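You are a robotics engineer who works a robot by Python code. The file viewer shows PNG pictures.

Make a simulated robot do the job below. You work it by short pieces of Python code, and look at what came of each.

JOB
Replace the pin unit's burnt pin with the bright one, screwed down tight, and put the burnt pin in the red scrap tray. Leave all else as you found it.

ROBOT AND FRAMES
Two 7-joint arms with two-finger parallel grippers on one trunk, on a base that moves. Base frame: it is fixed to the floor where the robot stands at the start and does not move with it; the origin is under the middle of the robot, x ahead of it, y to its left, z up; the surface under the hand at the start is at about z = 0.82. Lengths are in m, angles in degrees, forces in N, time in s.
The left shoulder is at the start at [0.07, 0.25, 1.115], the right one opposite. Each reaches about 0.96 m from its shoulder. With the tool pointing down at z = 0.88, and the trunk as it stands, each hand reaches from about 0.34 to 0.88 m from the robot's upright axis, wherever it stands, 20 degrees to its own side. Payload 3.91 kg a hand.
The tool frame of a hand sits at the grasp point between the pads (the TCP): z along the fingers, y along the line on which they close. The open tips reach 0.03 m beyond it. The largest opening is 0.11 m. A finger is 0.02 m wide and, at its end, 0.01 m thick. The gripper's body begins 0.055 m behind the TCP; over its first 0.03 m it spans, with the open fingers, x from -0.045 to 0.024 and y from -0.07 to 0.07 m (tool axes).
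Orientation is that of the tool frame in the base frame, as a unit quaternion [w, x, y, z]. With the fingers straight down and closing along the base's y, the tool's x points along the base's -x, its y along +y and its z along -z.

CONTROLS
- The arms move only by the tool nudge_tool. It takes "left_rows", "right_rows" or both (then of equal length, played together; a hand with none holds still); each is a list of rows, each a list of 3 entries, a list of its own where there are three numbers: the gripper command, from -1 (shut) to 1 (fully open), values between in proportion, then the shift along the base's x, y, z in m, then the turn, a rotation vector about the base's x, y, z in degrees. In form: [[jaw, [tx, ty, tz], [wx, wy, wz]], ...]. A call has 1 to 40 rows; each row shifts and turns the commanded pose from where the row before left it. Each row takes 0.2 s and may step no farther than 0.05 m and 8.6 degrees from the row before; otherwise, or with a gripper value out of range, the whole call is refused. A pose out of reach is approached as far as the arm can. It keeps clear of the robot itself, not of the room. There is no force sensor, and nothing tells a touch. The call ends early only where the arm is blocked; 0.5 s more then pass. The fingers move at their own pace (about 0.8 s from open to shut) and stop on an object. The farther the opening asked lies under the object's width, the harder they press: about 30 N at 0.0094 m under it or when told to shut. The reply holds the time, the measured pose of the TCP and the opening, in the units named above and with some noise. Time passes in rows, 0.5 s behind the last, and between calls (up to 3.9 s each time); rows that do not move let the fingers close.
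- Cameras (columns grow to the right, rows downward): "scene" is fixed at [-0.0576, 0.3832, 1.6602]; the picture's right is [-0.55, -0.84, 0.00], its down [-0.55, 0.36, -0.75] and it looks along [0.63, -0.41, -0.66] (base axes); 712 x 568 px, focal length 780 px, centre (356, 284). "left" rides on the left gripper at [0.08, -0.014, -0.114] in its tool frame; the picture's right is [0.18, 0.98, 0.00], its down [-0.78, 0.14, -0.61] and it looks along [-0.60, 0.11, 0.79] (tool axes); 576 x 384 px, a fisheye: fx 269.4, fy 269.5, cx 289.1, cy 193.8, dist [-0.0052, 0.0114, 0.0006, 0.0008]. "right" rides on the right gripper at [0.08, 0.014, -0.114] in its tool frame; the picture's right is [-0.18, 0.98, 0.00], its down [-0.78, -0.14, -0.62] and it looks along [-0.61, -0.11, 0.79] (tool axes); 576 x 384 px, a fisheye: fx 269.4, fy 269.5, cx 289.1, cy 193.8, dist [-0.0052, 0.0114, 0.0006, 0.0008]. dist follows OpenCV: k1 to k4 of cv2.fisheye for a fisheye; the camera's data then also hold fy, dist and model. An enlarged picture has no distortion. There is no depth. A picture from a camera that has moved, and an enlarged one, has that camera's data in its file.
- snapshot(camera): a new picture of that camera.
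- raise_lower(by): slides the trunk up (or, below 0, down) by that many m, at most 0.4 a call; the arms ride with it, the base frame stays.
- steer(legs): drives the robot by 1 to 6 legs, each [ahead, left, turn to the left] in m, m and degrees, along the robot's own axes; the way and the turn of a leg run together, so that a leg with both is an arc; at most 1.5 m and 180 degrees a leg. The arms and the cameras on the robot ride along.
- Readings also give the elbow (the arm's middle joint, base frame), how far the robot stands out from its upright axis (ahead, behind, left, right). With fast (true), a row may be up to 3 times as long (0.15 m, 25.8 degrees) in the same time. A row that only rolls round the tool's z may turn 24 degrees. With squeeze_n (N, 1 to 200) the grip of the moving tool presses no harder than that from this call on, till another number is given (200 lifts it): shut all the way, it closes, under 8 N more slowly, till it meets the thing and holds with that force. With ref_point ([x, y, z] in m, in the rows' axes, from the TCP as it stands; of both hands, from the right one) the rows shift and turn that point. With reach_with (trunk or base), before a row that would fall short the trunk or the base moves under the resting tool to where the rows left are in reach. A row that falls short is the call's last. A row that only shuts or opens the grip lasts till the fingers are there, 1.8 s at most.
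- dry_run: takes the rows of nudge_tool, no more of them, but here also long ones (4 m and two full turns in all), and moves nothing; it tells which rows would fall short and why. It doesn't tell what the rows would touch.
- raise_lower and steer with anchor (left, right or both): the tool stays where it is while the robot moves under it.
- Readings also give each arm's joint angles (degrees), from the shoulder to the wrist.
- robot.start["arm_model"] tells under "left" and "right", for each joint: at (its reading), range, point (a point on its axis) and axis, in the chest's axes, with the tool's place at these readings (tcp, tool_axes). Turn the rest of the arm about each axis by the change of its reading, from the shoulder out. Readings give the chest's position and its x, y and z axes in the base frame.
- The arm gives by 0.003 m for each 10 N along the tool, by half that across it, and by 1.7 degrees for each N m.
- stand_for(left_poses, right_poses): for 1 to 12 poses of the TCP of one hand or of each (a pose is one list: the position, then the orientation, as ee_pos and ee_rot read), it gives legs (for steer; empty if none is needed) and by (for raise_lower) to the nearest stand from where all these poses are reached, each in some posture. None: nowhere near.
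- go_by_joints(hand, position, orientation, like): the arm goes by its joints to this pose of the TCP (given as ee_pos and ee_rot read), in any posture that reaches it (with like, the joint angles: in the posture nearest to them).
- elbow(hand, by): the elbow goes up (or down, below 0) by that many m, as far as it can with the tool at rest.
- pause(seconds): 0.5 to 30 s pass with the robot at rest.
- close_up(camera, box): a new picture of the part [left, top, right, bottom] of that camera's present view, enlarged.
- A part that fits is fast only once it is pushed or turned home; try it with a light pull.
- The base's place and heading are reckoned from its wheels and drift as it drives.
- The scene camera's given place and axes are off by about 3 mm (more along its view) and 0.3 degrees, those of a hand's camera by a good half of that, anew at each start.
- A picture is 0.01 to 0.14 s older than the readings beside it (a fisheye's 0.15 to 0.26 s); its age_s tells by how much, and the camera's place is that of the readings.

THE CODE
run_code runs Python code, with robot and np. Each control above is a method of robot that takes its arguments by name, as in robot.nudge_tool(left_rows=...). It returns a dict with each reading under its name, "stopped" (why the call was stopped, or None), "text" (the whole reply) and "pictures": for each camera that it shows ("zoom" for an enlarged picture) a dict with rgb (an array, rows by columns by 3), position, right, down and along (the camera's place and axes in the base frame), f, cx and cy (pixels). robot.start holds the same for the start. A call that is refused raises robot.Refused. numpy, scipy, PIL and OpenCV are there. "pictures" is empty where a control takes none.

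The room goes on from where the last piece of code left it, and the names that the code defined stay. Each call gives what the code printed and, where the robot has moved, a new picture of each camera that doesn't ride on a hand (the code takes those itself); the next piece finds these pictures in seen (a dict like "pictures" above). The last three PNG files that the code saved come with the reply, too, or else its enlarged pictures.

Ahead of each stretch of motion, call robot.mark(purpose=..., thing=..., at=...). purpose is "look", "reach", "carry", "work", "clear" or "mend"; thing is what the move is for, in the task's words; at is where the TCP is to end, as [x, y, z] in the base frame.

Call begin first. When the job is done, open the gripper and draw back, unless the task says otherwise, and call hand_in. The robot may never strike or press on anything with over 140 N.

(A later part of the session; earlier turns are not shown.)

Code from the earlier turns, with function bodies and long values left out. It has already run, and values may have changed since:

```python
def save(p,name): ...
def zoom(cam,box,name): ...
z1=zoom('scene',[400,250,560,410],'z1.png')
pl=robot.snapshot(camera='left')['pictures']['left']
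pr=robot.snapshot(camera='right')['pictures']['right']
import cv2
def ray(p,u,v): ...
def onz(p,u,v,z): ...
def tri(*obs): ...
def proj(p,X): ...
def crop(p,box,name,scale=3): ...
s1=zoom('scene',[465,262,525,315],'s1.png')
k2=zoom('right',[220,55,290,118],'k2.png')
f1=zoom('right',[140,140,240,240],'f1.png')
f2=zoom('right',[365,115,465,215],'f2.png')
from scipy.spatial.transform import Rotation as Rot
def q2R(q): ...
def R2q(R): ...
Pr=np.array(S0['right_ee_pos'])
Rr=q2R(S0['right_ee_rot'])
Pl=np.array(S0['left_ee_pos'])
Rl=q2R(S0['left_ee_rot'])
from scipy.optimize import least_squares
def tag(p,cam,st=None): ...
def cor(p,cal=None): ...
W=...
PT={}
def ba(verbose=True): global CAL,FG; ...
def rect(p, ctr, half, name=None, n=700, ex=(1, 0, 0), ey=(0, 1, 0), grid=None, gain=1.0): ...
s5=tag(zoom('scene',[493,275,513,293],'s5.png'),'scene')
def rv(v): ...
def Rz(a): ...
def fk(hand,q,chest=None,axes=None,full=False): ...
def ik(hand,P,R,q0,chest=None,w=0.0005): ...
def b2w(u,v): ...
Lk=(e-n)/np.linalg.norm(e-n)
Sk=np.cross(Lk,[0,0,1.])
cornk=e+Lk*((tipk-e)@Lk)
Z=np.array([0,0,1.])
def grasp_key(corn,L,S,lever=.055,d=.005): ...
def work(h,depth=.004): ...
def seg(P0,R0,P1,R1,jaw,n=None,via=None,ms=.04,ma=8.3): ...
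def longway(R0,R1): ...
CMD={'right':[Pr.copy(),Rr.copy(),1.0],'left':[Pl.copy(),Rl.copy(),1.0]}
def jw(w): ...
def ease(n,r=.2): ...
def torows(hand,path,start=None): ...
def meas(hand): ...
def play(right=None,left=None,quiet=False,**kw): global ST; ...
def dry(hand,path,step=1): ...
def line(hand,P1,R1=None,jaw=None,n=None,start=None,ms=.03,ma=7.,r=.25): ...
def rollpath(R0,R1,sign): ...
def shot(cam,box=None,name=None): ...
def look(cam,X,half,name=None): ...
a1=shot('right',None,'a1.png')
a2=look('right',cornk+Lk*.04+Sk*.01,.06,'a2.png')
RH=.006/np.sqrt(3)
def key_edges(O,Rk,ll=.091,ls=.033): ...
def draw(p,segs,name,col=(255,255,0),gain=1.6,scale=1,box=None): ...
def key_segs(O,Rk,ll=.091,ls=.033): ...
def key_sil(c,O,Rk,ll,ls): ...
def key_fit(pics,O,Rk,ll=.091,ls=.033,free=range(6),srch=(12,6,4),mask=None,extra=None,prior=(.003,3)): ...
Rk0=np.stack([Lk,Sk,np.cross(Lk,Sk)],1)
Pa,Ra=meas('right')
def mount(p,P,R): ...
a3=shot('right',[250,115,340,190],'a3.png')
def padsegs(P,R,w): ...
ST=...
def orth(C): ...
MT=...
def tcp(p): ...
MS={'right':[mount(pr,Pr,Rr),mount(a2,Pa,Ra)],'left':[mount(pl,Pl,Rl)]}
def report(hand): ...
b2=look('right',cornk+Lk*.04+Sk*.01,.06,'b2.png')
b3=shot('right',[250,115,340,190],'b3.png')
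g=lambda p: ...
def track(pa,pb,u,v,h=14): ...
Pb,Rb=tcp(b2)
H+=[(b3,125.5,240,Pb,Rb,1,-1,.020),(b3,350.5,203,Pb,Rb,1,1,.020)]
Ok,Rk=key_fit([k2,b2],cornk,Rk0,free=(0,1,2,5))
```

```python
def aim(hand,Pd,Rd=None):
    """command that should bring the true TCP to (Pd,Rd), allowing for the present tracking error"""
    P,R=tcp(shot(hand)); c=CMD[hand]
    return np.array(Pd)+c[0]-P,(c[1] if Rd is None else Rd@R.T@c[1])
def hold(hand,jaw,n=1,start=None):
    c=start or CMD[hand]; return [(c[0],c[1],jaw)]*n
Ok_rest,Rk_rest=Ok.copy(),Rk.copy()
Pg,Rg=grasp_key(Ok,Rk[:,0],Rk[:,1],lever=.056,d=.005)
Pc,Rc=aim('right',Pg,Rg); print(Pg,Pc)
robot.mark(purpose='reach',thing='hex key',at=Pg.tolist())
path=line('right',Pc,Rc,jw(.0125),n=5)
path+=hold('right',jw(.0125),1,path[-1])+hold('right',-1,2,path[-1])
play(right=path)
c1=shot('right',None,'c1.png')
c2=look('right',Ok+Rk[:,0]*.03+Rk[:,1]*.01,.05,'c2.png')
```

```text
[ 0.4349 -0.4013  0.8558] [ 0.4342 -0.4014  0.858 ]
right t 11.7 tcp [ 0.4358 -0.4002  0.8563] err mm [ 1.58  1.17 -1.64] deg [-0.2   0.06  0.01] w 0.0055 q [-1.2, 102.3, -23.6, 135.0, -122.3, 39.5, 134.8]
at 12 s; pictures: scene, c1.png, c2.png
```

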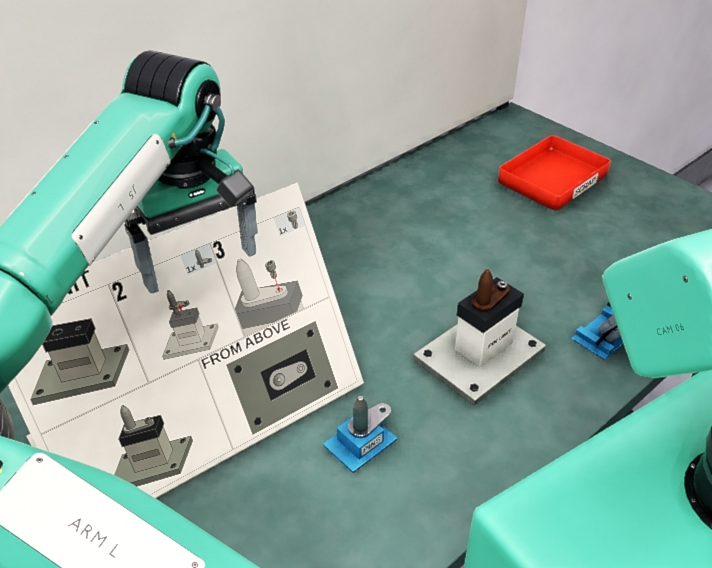

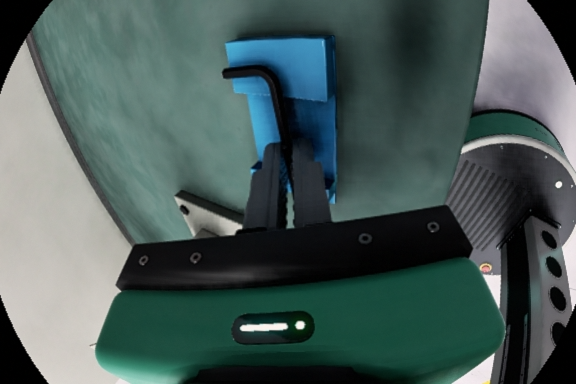

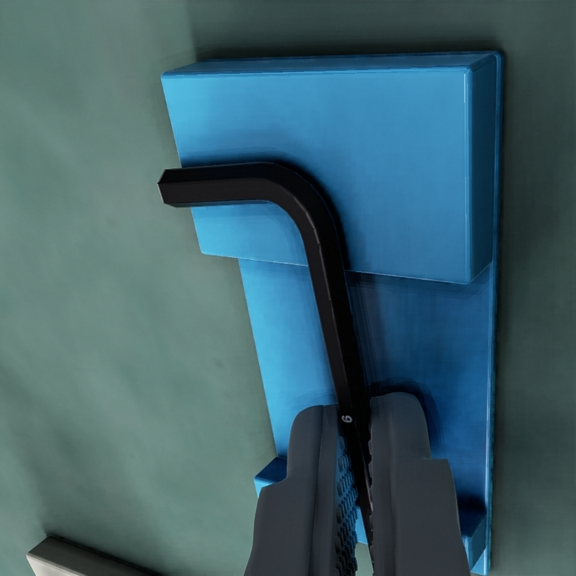

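```python
Pk,Rh=tcp(c2); GRASP1=(Pk.copy(),Rh.copy())
def inhand_extra(P,R,w=1e-4):
    def ex(O,Rk):
        a=R.T@(O+Rk[:,0]*.046-P); b=R.T@(O+Rk[:,0]*.066-P)
        return np.array([a[1]/3e-4,(a[1]-b[1])/1e-4])
    return ex
O1,R1=key_fit([c2],Ok,Rk,free=(0,1,2,5),mask=lambda p,k,t,uv:uv[1]<385,extra=inhand_extra(Pk,Rh),prior=(.0015,2))
print('world',O1,R1[:,0]); KH=(Rh.T@(O1-Pk),Rh.T@R1); print('in hand',KH[0],'\n',KH[1],'grip pt',KH[0]+KH[1][:,0]*.056)
draw(c2,key_segs(O1,R1)+padsegs(Pk,Rh,.0055),'a.png',gain=2,scale=2)
scr=onz(cor(s1),436,234,PT['bk_f'][2]+.014); print('screw',scr,PT['bk_f'],PT['bk_b'])
def key_pose(tip,h):
    L=Rz(h-90)@np.array([1,0,0.]); Rw=np.stack([L,-Z,np.cross(L,-Z)],1); O=np.array(tip)+Z*.033
    R=Rw@KH[1].T; return O-R@KH[0],R
Pw,Rw=key_pose(scr+Z*.012,41); print(Pw,Rw)
def bez(pts,t):
    p=[np.array(a,float) for a in pts]
    while len(p)>1: p=[p[i]*(1-t)+p[i+1]*t for i in range(len(p)-1)]
    return p[0]
Pc,Rc=aim('right',Pw,Rw); P0,R0,_=CMD['right']
f,a=rollpath(R0,Rc,-1); print('roll',a)
up=line('right',P0+Z*.02,n=2,r=0)
ts=ease(30,.15)
path=up+[(bez([P0+Z*.02,P0+[.01,0,.17],Pc+[-.03,-.09,.04],Pc+[0,0,.025],Pc],t),f(t),-1) for t in ts]
print(max(np.linalg.norm(r[2]) for r in torows('right',path)))
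for p,r,j in path[::2]+path[-1:]:
    O=p+r@KH[0]; K=r@KH[1]; print(p,'corner',O,'tip',O+K[:,1]*.033,'end',O+K[:,0]*.091,'cam',p+r@[.08,.014,-.114])
dry('right',path)
```

```text
n 30 median mm 0.07519557970778848 dx mm [ 10.1547   7.8595 -13.9181] deg [0.     0.     0.0317]
world [ 0.4714 -0.4444  0.8203] [-0.2563  0.9666  0.    ]
in hand [ 0.0517 -0.002   0.0429] 
 [[-1.      0.     -0.0019]
 [-0.001  -0.8661  0.4999]
 [-0.0017  0.4999  0.8661]] grip pt [-0.0043 -0.0021  0.0428]
screw [ 0.5297 -0.2424  0.9426] [ 0.4955 -0.1839  0.9286] [ 0.5573 -0.2583  0.9283]
[ 0.5365 -0.3051  1.0108] [[-0.6575  0.3766  0.6525]
 [ 0.7534  0.3287  0.5695]
 [-0.      0.8661 -0.4999]]
roll -199.28692606051334
7.521673537857662
[ 0.4342 -0.4014  0.868 ] corner [ 0.4699 -0.4454  0.8318] tip [ 0.5018 -0.437   0.8319] end [ 0.4466 -0.3575  0.8321] cam [ 0.3877 -0.4966  0.9595]
[ 0.4348 -0.4014  0.8862] corner [ 0.4729 -0.4444  0.8513] tip [ 0.5043 -0.4345  0.8515] end [ 0.4456 -0.3576  0.8497] cam [ 0.3916 -0.497   0.9789]
[ 0.4376 -0.4012  0.9111] corner [ 0.4828 -0.4401  0.8801] tip [ 0.5125 -0.4257  0.8808] end [ 0.4436 -0.3583  0.8724] cam [ 0.4045 -0.4969  1.0078]
[ 0.4436 -0.4003  0.9432] corner [ 0.4982 -0.4309  0.9186] tip [ 0.5241 -0.4105  0.9196] end [ 0.4434 -0.3605  0.9009] cam [ 0.4243 -0.4925  1.0467]
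[ 0.4522 -0.3979  0.9713] corner [ 0.5142 -0.4173  0.954 ] tip [ 0.5347 -0.3915  0.9545] end [ 0.4469 -0.3633  0.925 ] cam [ 0.4445 -0.4821  1.0829]
[ 0.4621 -0.3938  0.9933] corner [ 0.5283 -0.4003  0.9831] tip [ 0.5426 -0.3706  0.9821] end [ 0.4542 -0.3659  0.943 ] cam [ 0.4617 -0.4664  1.113 ]
[ 0.4729 -0.3877  1.0098] corner [ 0.5396 -0.3805  1.0061] tip [ 0.5475 -0.3486  1.0028] end [ 0.4648 -0.3673  0.956 ] cam [ 0.4746 -0.4463  1.1369]
[ 0.4839 -0.3796  1.0216] corner [ 0.5478 -0.3588  1.0232] tip [ 0.5494 -0.3264  1.0167] end [ 0.4782 -0.3671  0.9651] cam [ 0.4824 -0.4231  1.1546]
[ 0.4947 -0.3698  1.0291] corner [ 0.5525 -0.336   1.0346] tip [ 0.5486 -0.305   1.0241] end [ 0.4939 -0.3648  0.9713] cam [ 0.4849 -0.3983  1.1658]
[ 0.5047 -0.3586  1.0331] corner [ 0.554  -0.3134  1.0404] tip [ 0.5458 -0.2851  1.0256] end [ 0.5108 -0.3602  0.9754] cam [ 0.4822 -0.3734  1.1705]
[ 0.5138 -0.3465  1.0342] corner [ 0.5527 -0.2921  1.041 ] tip [ 0.5418 -0.2678  1.0216] end [ 0.5282 -0.3533  0.9783] cam [ 0.4749 -0.35    1.1686]
[ 0.5215 -0.3344  1.0327] corner [ 0.5491 -0.2732  1.0368] tip [ 0.5373 -0.2537  1.0129] end [ 0.5451 -0.3447  0.9806] cam [ 0.4641 -0.3298  1.1602]
[ 0.5276 -0.3231  1.0291] corner [ 0.5439 -0.2579  1.0282] tip [ 0.5331 -0.2438  1.0005] end [ 0.5605 -0.3349  0.9827] cam [ 0.4508 -0.3142  1.1458]
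[ 0.5319 -0.3138  1.024 ] corner [ 0.5381 -0.2473  1.0161] tip [ 0.5299 -0.2387  0.9853] end [ 0.5734 -0.3251  0.9849] cam [ 0.4365 -0.3046  1.1259]
[ 0.5342 -0.3081  1.0181] corner [ 0.5326 -0.2427  1.0024] tip [ 0.5283 -0.239   0.9699] end [ 0.5825 -0.3173  0.9872] cam [ 0.4235 -0.3022  1.1035]
[ 0.5348 -0.3064  1.0138] corner [ 0.5292 -0.2429  0.9924] tip [ 0.5281 -0.2421  0.9594] end [ 0.5867 -0.3134  0.9887] cam [ 0.4156 -0.3045  1.087 ]
[ 0.5349 -0.3063  1.0124] corner [ 0.5283 -0.2436  0.9892] tip [ 0.5282 -0.2436  0.9562] end [ 0.5877 -0.3124  0.9892] cam [ 0.4133 -0.3059  1.0817]
every row is in reach
at 12 s; pictures: scene, a.png
```

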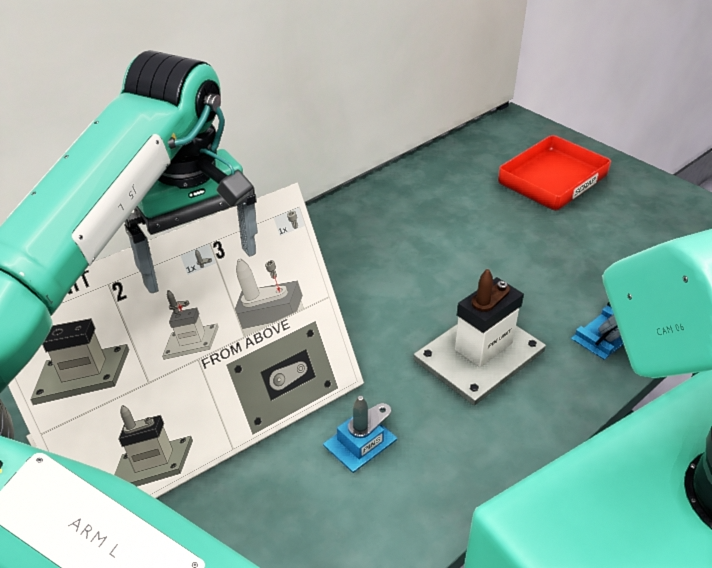

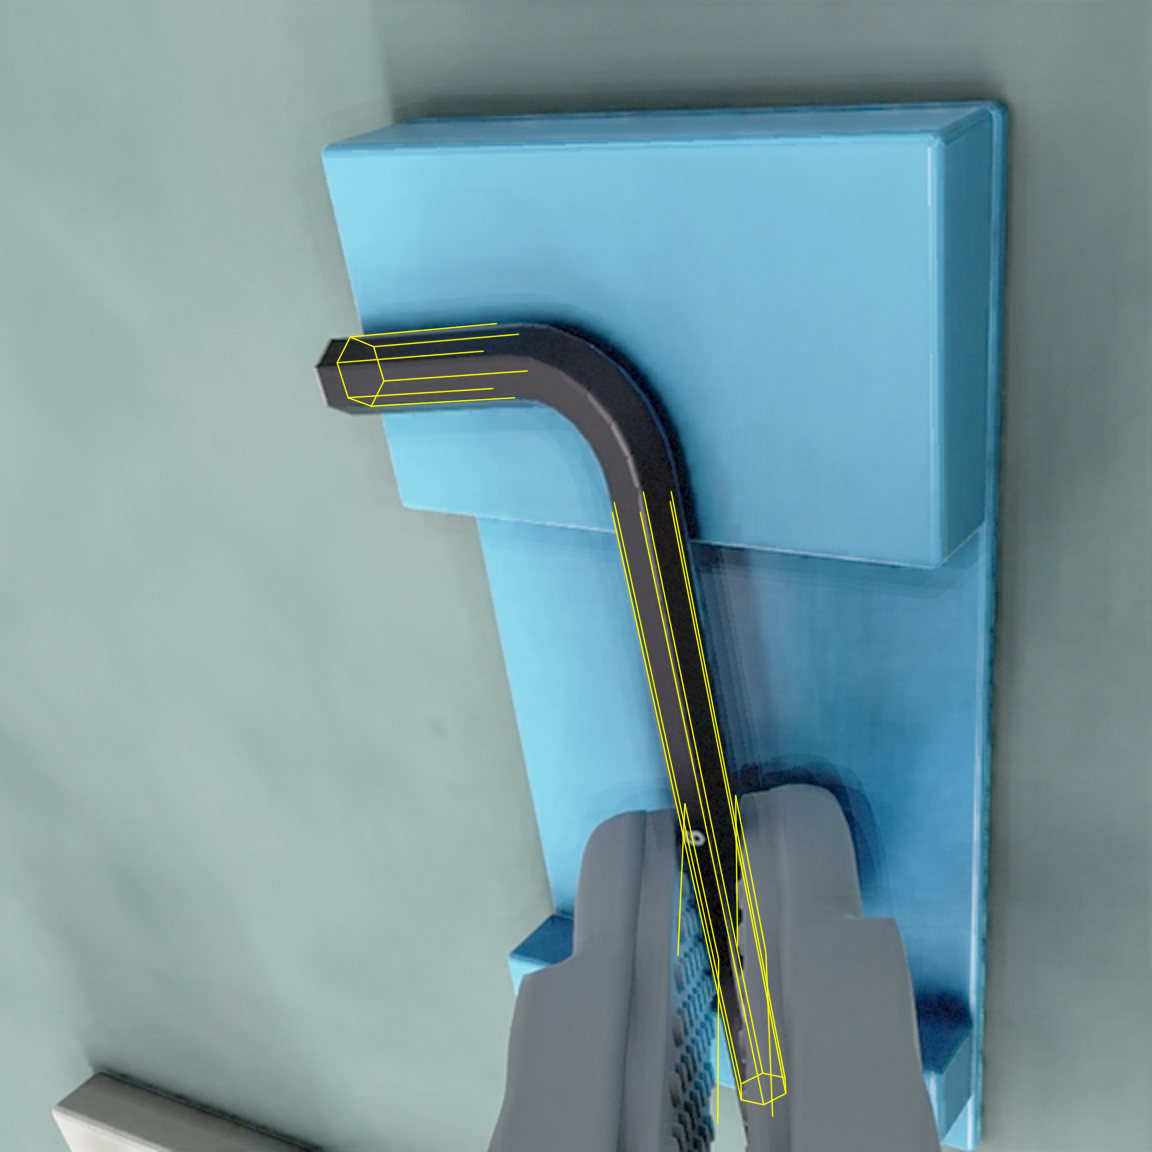

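```python
c2b=dict(c2); c2b['rgb']=np.clip(np.asarray(c2['rgb'])*1.4,0,255)
O1,R1=key_fit([c2b],Ok,Rk,free=(0,1,5),mask=lambda p,k,t,uv:uv[1]<385,prior=(.003,2))
print('world',O1,R1[:,0]); KH=(Rh.T@(O1-Pk),Rh.T@R1); print('in hand',KH[0],'\n',KH[1],'grip pt',KH[0]+KH[1][:,0]*.056)
draw(c2,key_segs(O1,R1)+padsegs(Pk,Rh,.0055),'a.png',gain=2,scale=2)
```

```text
n 39 median mm 0.10719554962215255 dx mm [0.6793 2.0175 0.    ] deg [ 0.      0.     -0.4129]
world [ 0.4619 -0.4502  0.8342] [-0.2488  0.9686  0.    ]
in hand [0.055  0.0003 0.0255] 
 [[-1.      0.0078 -0.0019]
 [-0.0077 -0.866   0.4999]
 [ 0.0022  0.4999  0.8661]] grip pt [-0.001  -0.0002  0.0256]
at 12 s; pictures: a.png
```

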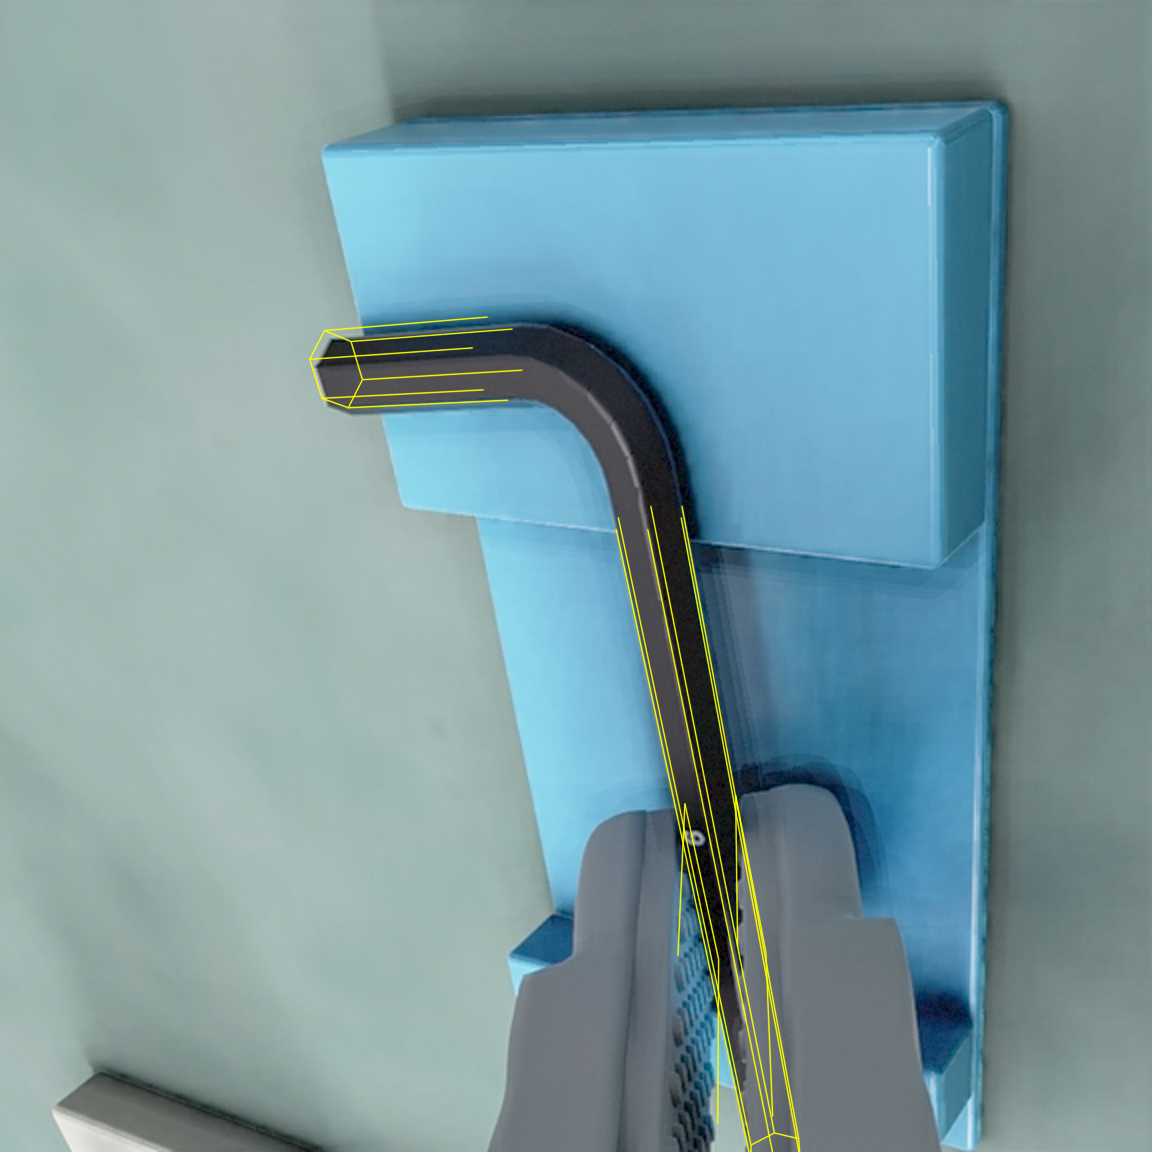

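```python
for k in('rib5','rib6','rib7','rib8','pl_b','six'): print(k,proj(cor(c2),PT[k]),proj(cor(b2),PT[k]),[o[1:] for o in W[k] if o[0] is b2])
print(ST['text'])
s2b=shot('scene',[580,305,630,355],'s2b.png')
```

```text
rib5 [202.493  245.7809] [197.6289 213.8184] [(np.float64(197.91346699744463), np.float64(213.88287978619337))]
rib6 [163.2906  63.6509] [165.5608  56.0722] [(np.float64(165.62420177459717), np.float64(56.10697083175182))]
rib7 [474.897   52.6669] [423.0836  43.3301] [(np.float64(422.64163115620613), np.float64(43.10932692885399))]
rib8 [473.5622 272.4559] [428.038  228.6467] [(np.float64(427.80020712316036), np.float64(228.52987578511238))]
pl_b [ 28.089  550.7512] [ 28.9728 516.4404] [(np.float64(28.70398724079132), np.float64(516.2989872992039))]
six [349.5768 407.7307] [325.6508 352.3205] [(np.float64(326.0833181962371), np.float64(352.4017473459244))]
time_s: 11.7
left_ee_pos: [0.6166, 0.1561, 1.1186]
left_ee_rot: [-0.001, -0.001, 1.0, 0.0]
left_grip_width: 0.1102
left_joint angles: [107.4, 32.4, -86.2, 87.3, -75.7, 103.6, -122.8]
left_elbow: [0.4013, 0.4468, 1.2161]
right_ee_pos: [0.4345, -0.4006, 0.8578]
right_ee_rot: [-0.205, 0.765, -0.589, 0.159]
right_grip_width: 0.0055
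right_joint angles: [-1.2, 102.3, -23.6, 135.0, -122.3, 39.5, 134.8]
right_elbow: [0.0901, -0.6418, 1.1933]
right joints allow a turn about the tool's z of: [40.0, -360.0]
trunk travel left (down, up): [-0.55, 0.39]
robot x, y, heading: [0.0011, 0.0022, -0.2]
stands out: [0.671, 0.29, 0.521, 0.725]
chest position: [0.0035, -0.0008, 1.1137]
chest axes: [[1.0, 0.0, -0.0032], [0.0, 1.0, 0.001], [0.0032, -0.001, 1.0]]
at 12 s; pictures: s2b.png
```

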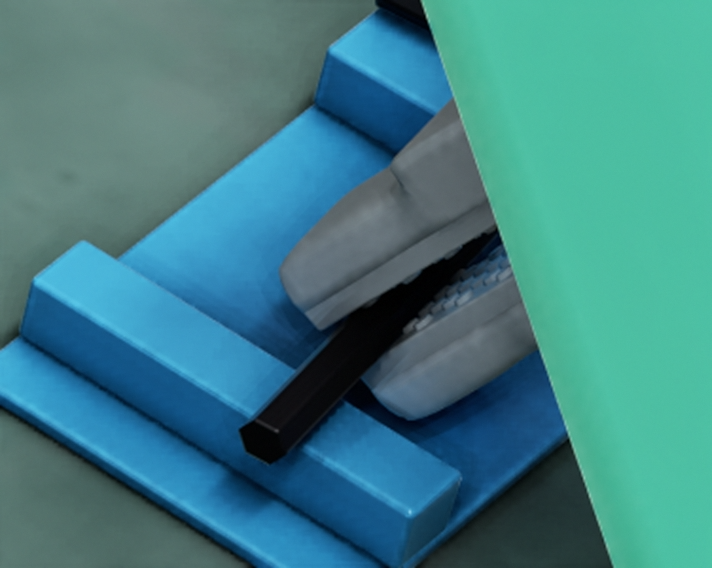

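```python
CMD_GRASP=[CMD['right'][0].copy(),CMD['right'][1].copy()]
Pw,Rw=key_pose(scr+Z*.012,41)
Pc,Rc=aim('right',Pw,Rw); P0,R0,_=CMD['right']
f,a=rollpath(R0,Rc,-1)
up=line('right',P0+Z*.02,n=2,r=0)
ts=ease(29,.15)
path=up+[(bez([P0+Z*.02,P0+[.01,0,.17],Pc+[-.01,-.08,.04],Pc+[0,-.005,.025],Pc],t),f(t),-1) for t in ts]
path+=hold('right',-1,2,path[-1])
print(max(np.linalg.norm(r[2]) for r in torows('right',path)))
robot.mark(purpose='carry',thing='hex key to the screw',at=Pw.tolist())
play(right=path)
d1=look('right',scr+Z*.02,.045,'d1.png')
d2=look('scene',scr+Z*.02,.04,'d2.png')
```

```text
7.797996552260214
right t 18.6 tcp [ 0.5481 -0.2976  1.0018] err mm [ 0.63  1.95 -0.36] deg [ 0.09 -0.09 -0.12] w 0.0055 q [-26.9, 109.6, 15.1, 126.8, -95.5, 9.4, -77.5]
at 19 s; pictures: scene, d1.png, d2.png
```

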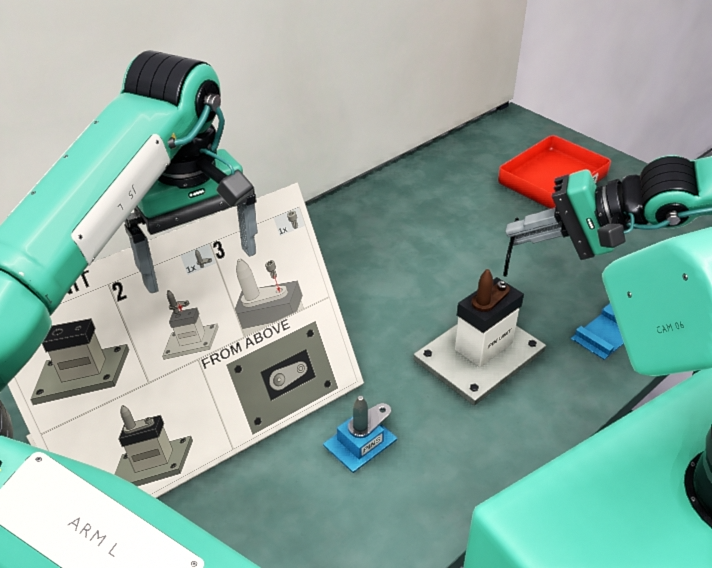

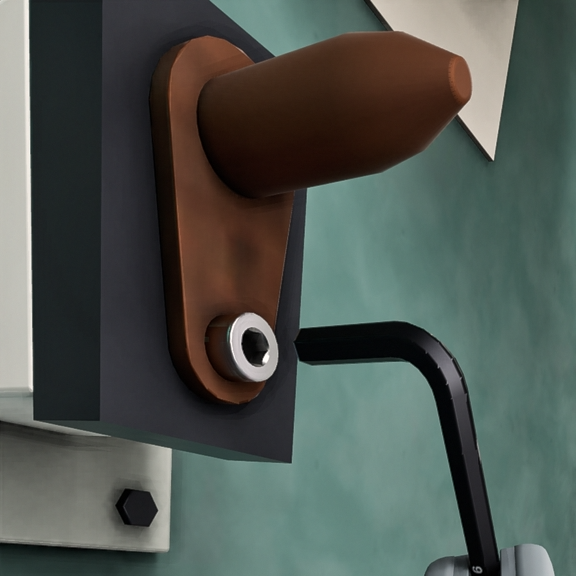

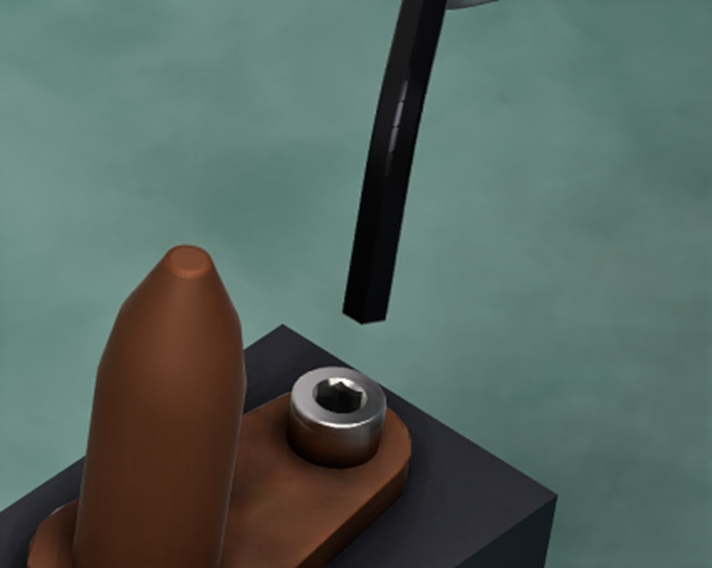

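```python
e1=look('right',scr+Z*.006,.016,'e1.png')
e2=look('scene',scr+Z*.008,.018,'e2.png')
e3=look('scene',scr+Z*.03+np.array([.02,-.025,0]),.065,'e3.png')
print(e1['f'],e2['f'],e3['f'])
```

```text
2148.8 12484.5 4913.5
at 19 s; pictures: e1.png, e2.png, e3.png
```

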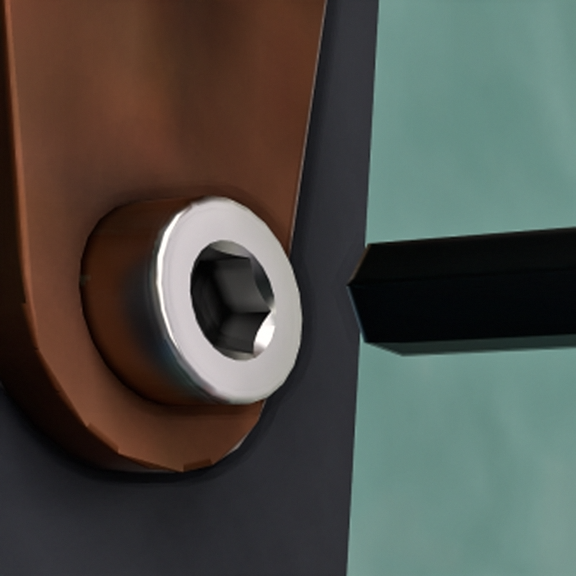

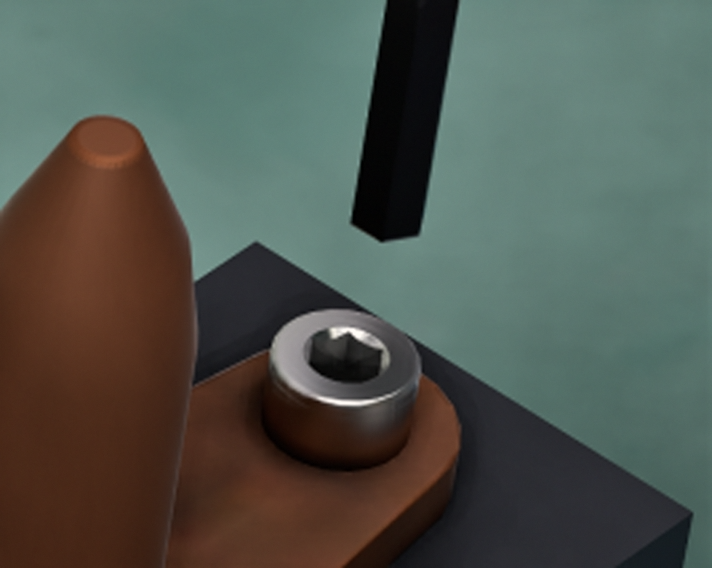

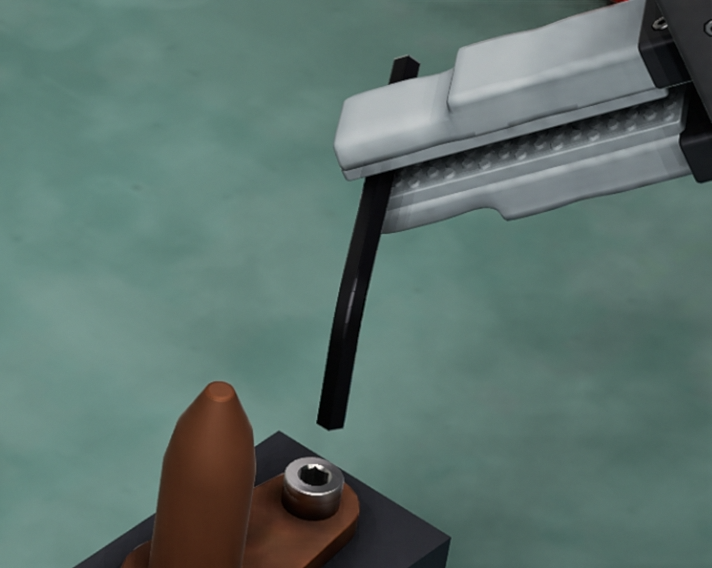

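```python
print('socket',tri((cor(e1),233.5,300),(cor(e2),346.5,355)))
print('btip',tri((cor(d1),459,80),(cor(e2),106,140)),PT['btip'])
print('bk_r',tri((cor(d1),100,420),(cor(e2),692,514)),'bk_b',tri((cor(d1),291,463),(cor(e2),256,242)),PT['bk_b'])
def anchor(ps,X,u,v):
    """shift the pictures' camera across the ray so that X falls on (u,v) of the first"""
    o,d=ray(cor(ps[0]),u,v); e=(X-o)-d*((X-o)@d); out=[]
    for p in ps: q=dict(p); q['position']=np.array(p['position'])+e; out.append(q)
    print('anchor shift',e*1000); return out
Xs,_=tri((cor(e1),233.5,300),(cor(e2),346.5,355))
e1a,d1a=anchor([e1,d1],Xs,233.5,300); e2a,e3a=anchor([e2,e3],Xs,346.5,355)
Pn,Rn=tcp(e1a); O2=Pn+Rn@KH[0]; R2=Rn@KH[1]
print('pred tip-socket',(O2+R2[:,1]*.033-Xs)*1000)
def mk(p,k,t,uv):
    if p is d1a: return uv[1]<535
    if p is e3a: return not(k==0 and 70<uv[1]<240)
    return True
O2,R2=key_fit([e1a,d1a,e2a,e3a],O2,R2,mask=mk,srch=(25,10,5))
print('tip-socket',(O2+R2[:,1]*.033-Xs)*1000,'\n',R2,'L az',np.degrees(np.arctan2(R2[1,0],R2[0,0])))
def circ(X,r,n=40): return [X+r*np.array([np.cos(t),np.sin(t),0]) for t in np.linspace(0,2*np.pi,n)]
def hexa(X,r,a): return [X+r*np.array([np.cos(t),np.sin(t),0]) for t in np.radians(a+60*np.arange(7))]
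sg=key_segs(O2,R2)+[circ(Xs,.0037),circ(Xs,.0065),hexa(Xs-Z*.0002,.0036,11)]
draw(e1a,sg,'a.png',scale=2); draw(e2a,sg,'b.png',scale=2,box=(200,80,560,480))
rect(e1a,Xs,.007,'c.png',gain=1.6)
```

```text
socket (array([ 0.5288, -0.242 ,  0.9428]), [0.31, 0.31])
btip (array([ 0.5227, -0.203 ,  0.989 ]), [0.62, 0.62]) [ 0.5235 -0.2036  0.9888]
bk_r (array([ 0.5074, -0.2654,  0.9291]), [0.15, 0.15]) bk_b (array([ 0.5564, -0.2575,  0.9288]), [0.34, 0.34]) [ 0.5573 -0.2583  0.9283]
anchor shift [0.2408 0.0022 0.1938]
anchor shift [-0.2408 -0.0022 -0.1938]
pred tip-socket [ 0.473   0.531  13.2389]
n 116 median mm 0.08801838333851927 dx mm [-1.5706 -1.6916  1.3161] deg [ 0.0905 -0.2628  0.7572]
tip-socket [-0.9468 -1.1076 14.5554] 
 [[ 0.662   0.0045  0.7495]
 [-0.7495  0.002   0.662 ]
 [ 0.0015 -1.      0.0047]] L az -48.54988199851176
at 19 s; pictures: a.png, b.png, c.png
```

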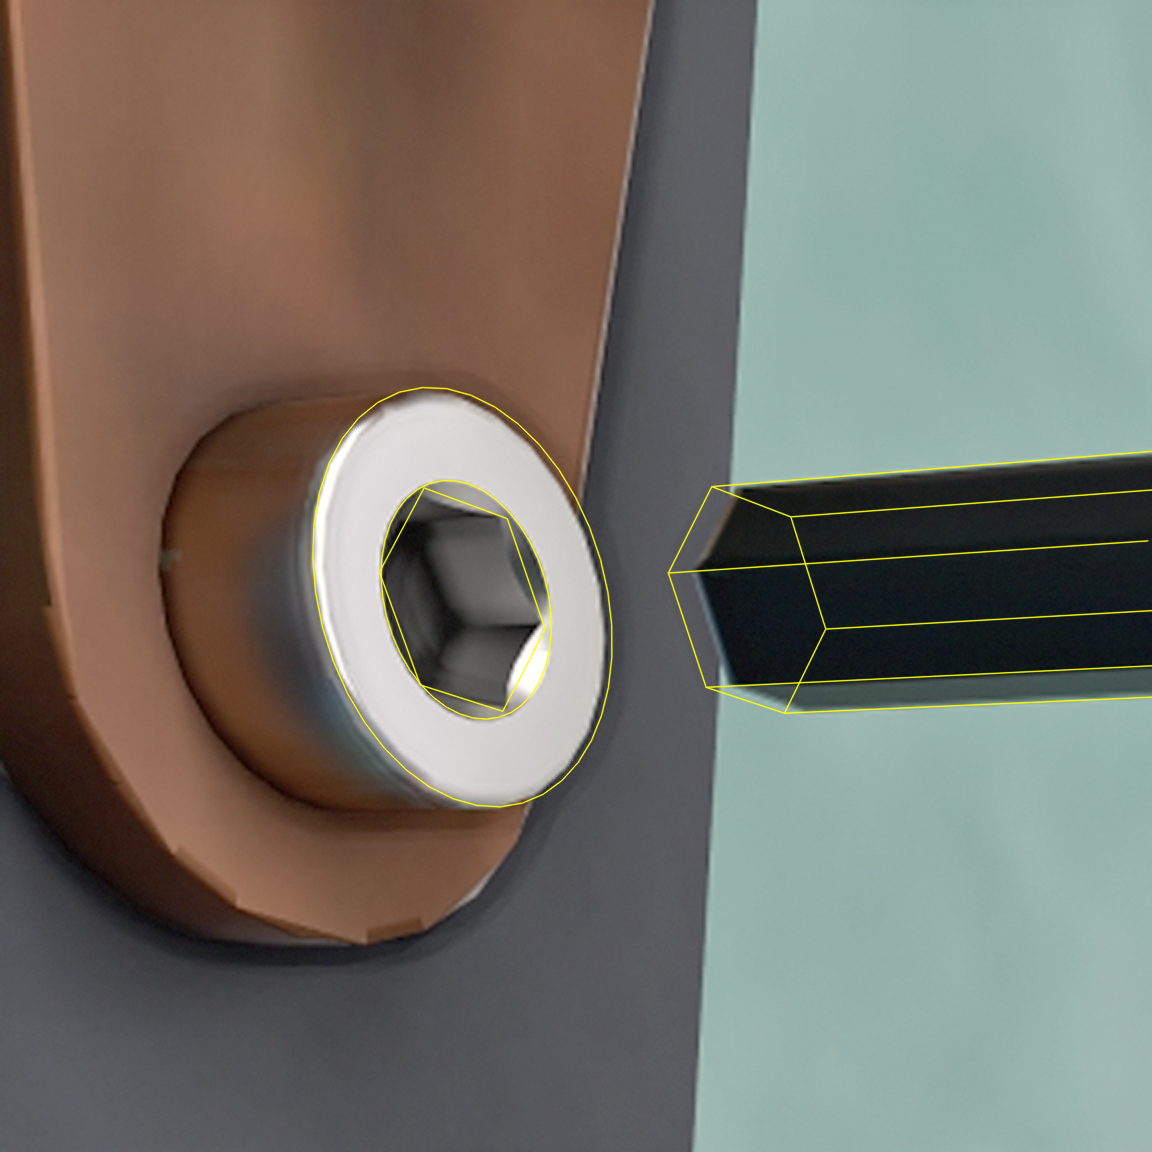

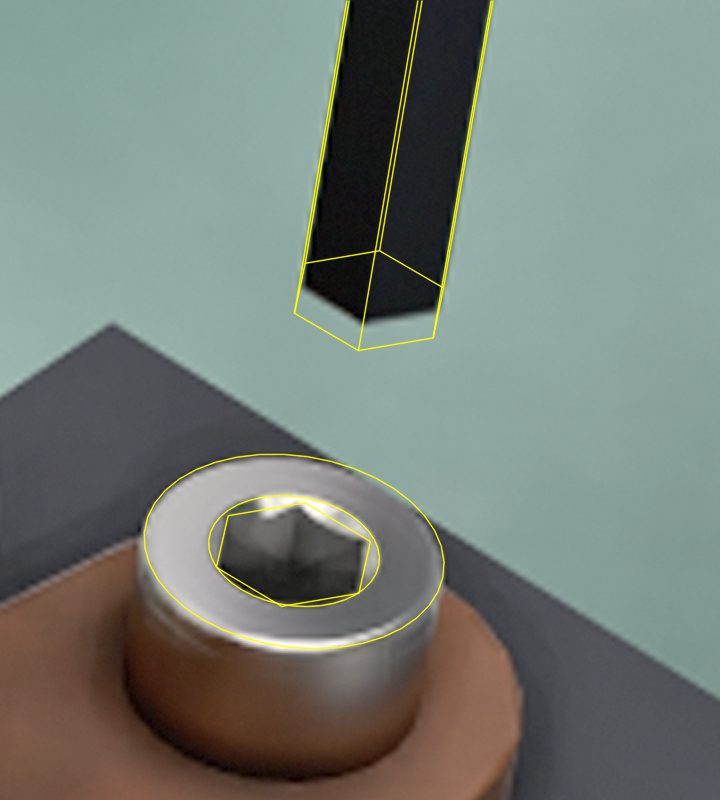

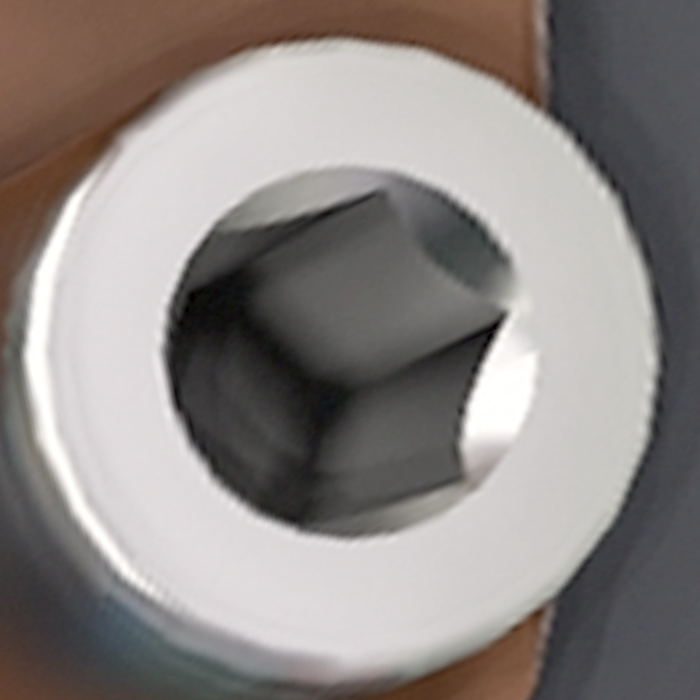

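```python
def hexfit(obs,X0,a0,r=RH):
    def res(x):
        out=[]
        for p,k,u,v in obs:
            t=np.radians(x[3]+60*k); X=x[:3]+r*np.array([np.cos(t),np.sin(t),0]); c=cor(p)
            out+=list((proj(c,X)-[u,v])*np.linalg.norm(X-c['position'])/c['f']*1000)
        return np.array(out)
    s=least_squares(res,np.r_[X0,a0],x_scale=[1e-3]*3+[1]); print('res mm',s.fun.round(2)); return s.x[:3],s.x[3]
T,a=hexfit([(e1a,2,367,245),(e1a,3,348,286),(e1a,4,365,341),(e1a,5,403,355),(e2a,2,381,241),(e2a,3,419,235),(e2a,1,351,223)],Xs+Z*.015,11)
print((T-Xs)*1000,a,'short arm',(T-O2)@R2[:,1])
LS=(T-O2)@R2[:,1]
KH2=(Rn.T@(O2-Pn),Rn.T@R2); TIPH=Rn.T@(T-Pn); print(KH2[0],TIPH,'grip',KH2[0]+KH2[1][:,0]*.056)
```

```text
res mm [ 0.22 -0.17 -0.03 -0.06  0.03  0.15  0.1   0.17  0.1   0.15  0.07  0.16 -0.03  0.06]
[-1.0684 -1.2611 15.9273] 10.148385831065616 short arm 0.03162730968177938
[0.0547 0.0003 0.0229] [ 0.0549 -0.0271  0.0386] grip [-0.0013  0.0003  0.0236]
at 19 s; pictures: none, as the robot has not moved
```

```python
def about(hand,pivot_true,Ptrue,d,w):
    """command pose after shifting by d and turning by w (deg) about a point riding on the tool"""
    c=CMD[hand]; Q=rv(w); return c[0]+np.array(d)+(pivot_true+Q@(Ptrue-pivot_true)-Ptrue),Q@c[1]
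Pc,Rc=about('right',T,Pn,Xs+Z*.0015-T,[0,0,2.5])
robot.mark(purpose='carry',thing='hex key into the screw',at=Pc.tolist())
path=line('right',Pc,Rc,n=4); path+=hold('right',-1,2,path[-1])
play(right=path)
e1=look('right',Xs+Z*.003,.014,'e1.png')
e2=look('scene',Xs+Z*.003,.014,'e2.png')
```

```text
right t 19.9 tcp [ 0.5536 -0.2976  0.9885] err mm [ 2.72 -0.27  0.77] deg [ 0.1   0.1  -0.15] w 0.0055 q [-33.1, 107.5, 20.6, 125.0, -81.2, 10.6, -95.0]
at 20 s; pictures: scene, e1.png, e2.png
```

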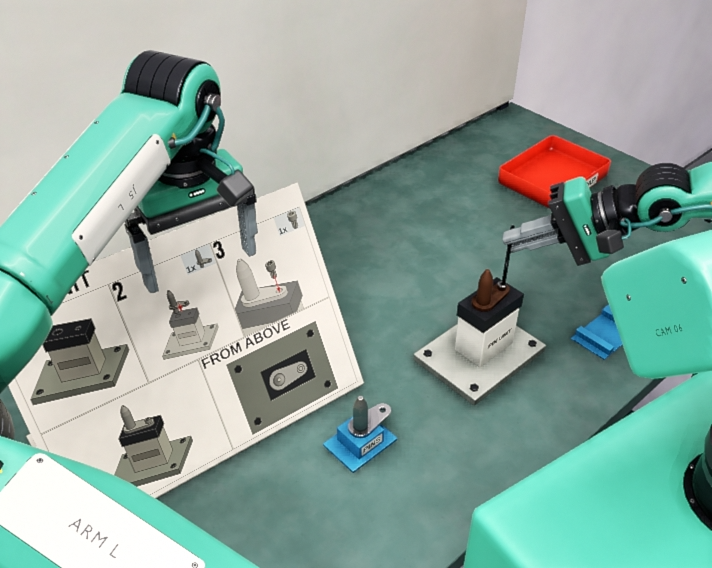

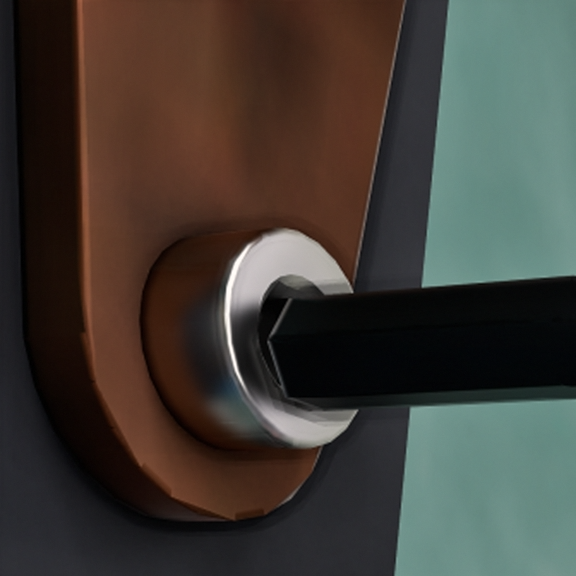

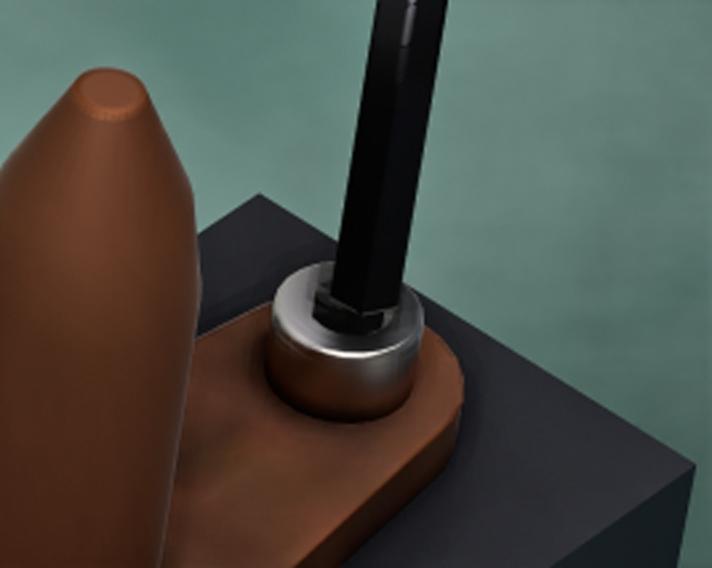

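```python
def ext(p,X,r):
    uv=proj(cor(p),np.array(circ(X,r,360))); return uv.min(0),uv.max(0),proj(cor(p),X)
lo,hi,c0=ext(e1,Xs,.0037); print(lo,hi,c0); print(ext(e1,Xs-Z*.0003,.0065))
cu,cv=c0+np.array([259,275.5])-lo
SC_SHIFT=e2a['position']-np.array(z1['position'])
def sc(p): q=dict(p); q['position']=np.array(p['position'])+SC_SHIFT; return q
e1a,=anchor([e1],Xs,cu,cv); e2a=sc(e2)
Pn,Rn=tcp(e1a); T0=Pn+Rn@TIPH; print('pred',(T0-Xs)*1000)
T,a=hexfit([(e1a,2,290,299),(e1a,3,268,340),(e1a,4,285,397),(e1a,5,323,410),(e2a,2,361,313),(e2a,3,398,306),(e2a,1,330,294)],Xs+Z*.0015,13)
print((T-Xs)*1000,a)
sg=[hexa(T,RH,a),circ(Xs,.0037),circ(Xs-Z*.0003,.0065)]
draw(e1a,sg,'a.png',scale=3,box=(130,200,430,480),gain=2); draw(e2a,sg,'b.png',scale=4,box=(250,220,450,430),gain=2)
```

```text
[224.8058 245.1319] [310.6083 373.1575] [268.6593 309.8751]
(array([186.906 , 195.4747]), array([337.9027, 420.2966]), array([265.3446, 310.1359]))
anchor shift [-2.0716  0.9654 -1.3125]
pred [-0.3407 -1.239   1.2136]
res mm [ 0.3  -0.06  0.15 -0.1   0.1   0.03  0.17  0.33  0.1   0.24  0.14  0.35  0.1   0.23]
[-0.511  -1.4605  1.5513] 9.860609034093821
at 20 s; pictures: a.png, b.png
```

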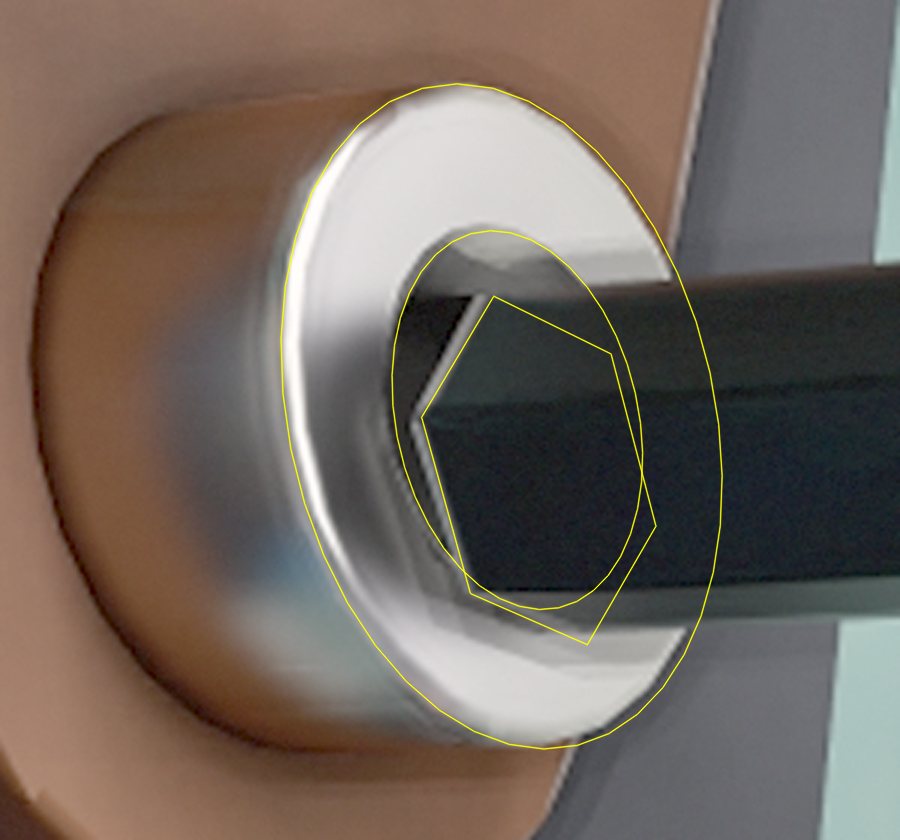

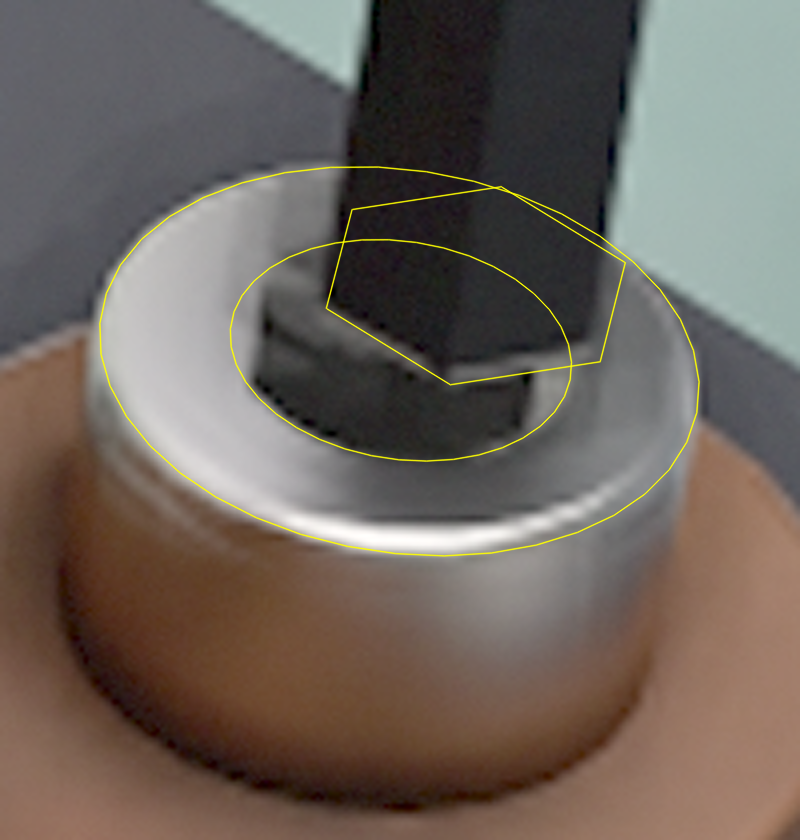

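```python
def hexfit(obs,X0,a0,r=RH):
    cs=[cor(o[0]) for o in obs]
    def res(x):
        out=[]
        for c,(p,k,u,v) in zip(cs,obs):
            t=np.radians(a0+x[3]+60*k); X=X0+x[:3]/1000+r*np.array([np.cos(t),np.sin(t),0])
            out+=list((proj(c,X)-[u,v])*np.linalg.norm(X0-c['position'])/c['f']*1000)
        return np.array(out)
    s=least_squares(res,np.zeros(4),method='lm'); print('res mm',s.fun.round(2)); return X0+s.x[:3]/1000,a0+s.x[3]
T,a=hexfit([(e1a,2,290,299),(e1a,3,268,340),(e1a,4,285,397),(e1a,5,323,410),(e2a,2,361,313),(e2a,3,398,306),(e2a,1,330,294)],Xs+Z*.0015,13)
print((T-Xs)*1000,a)
print(proj(cor(e2a),Xs),{k:e2[k] for k in('f','cx','cy','position')},{k:s5[k] for k in('f','cx','cy')})
print(proj(cor(e2a),onz(cor(e2a),300,300,.94)))
```

```text
res mm [ 0.3  -0.06  0.15 -0.1   0.1   0.03  0.17  0.33  0.1   0.24  0.14  0.35  0.1   0.23]
[-0.5105 -1.4609  1.5481] 9.874692522167805
[349.7 307. ] {'f': 12484.5, 'cx': -1996.0, 'cy': 308.0, 'position': array([-0.0576,  0.3832,  1.6602])} {'f': 12484.5, 'cx': -1996.0, 'cy': 284.0}
[300. 300.]
at 20 s; pictures: none, as the robot has not moved
```

```python
Pc=CMD['right'][0]+np.array([.0006,.0015,-.0004])
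path=line('right',Pc,n=1); path+=hold('right',-1,1,path[-1])
play(right=path)
e1=look('right',Xs+Z*.003,.014,'e1.png')
e2=look('scene',Xs+Z*.003,.014,'e2.png')
```

```text
right t 20.4 tcp [ 0.5537 -0.2952  0.9882] err mm [2.29 0.68 0.81] deg [ 0.06  0.13 -0.1 ] w 0.0055 q [-33.2, 108.3, 20.4, 125.0, -81.7, 9.9, -94.2]
at 20 s; pictures: scene, e1.png, e2.png
```

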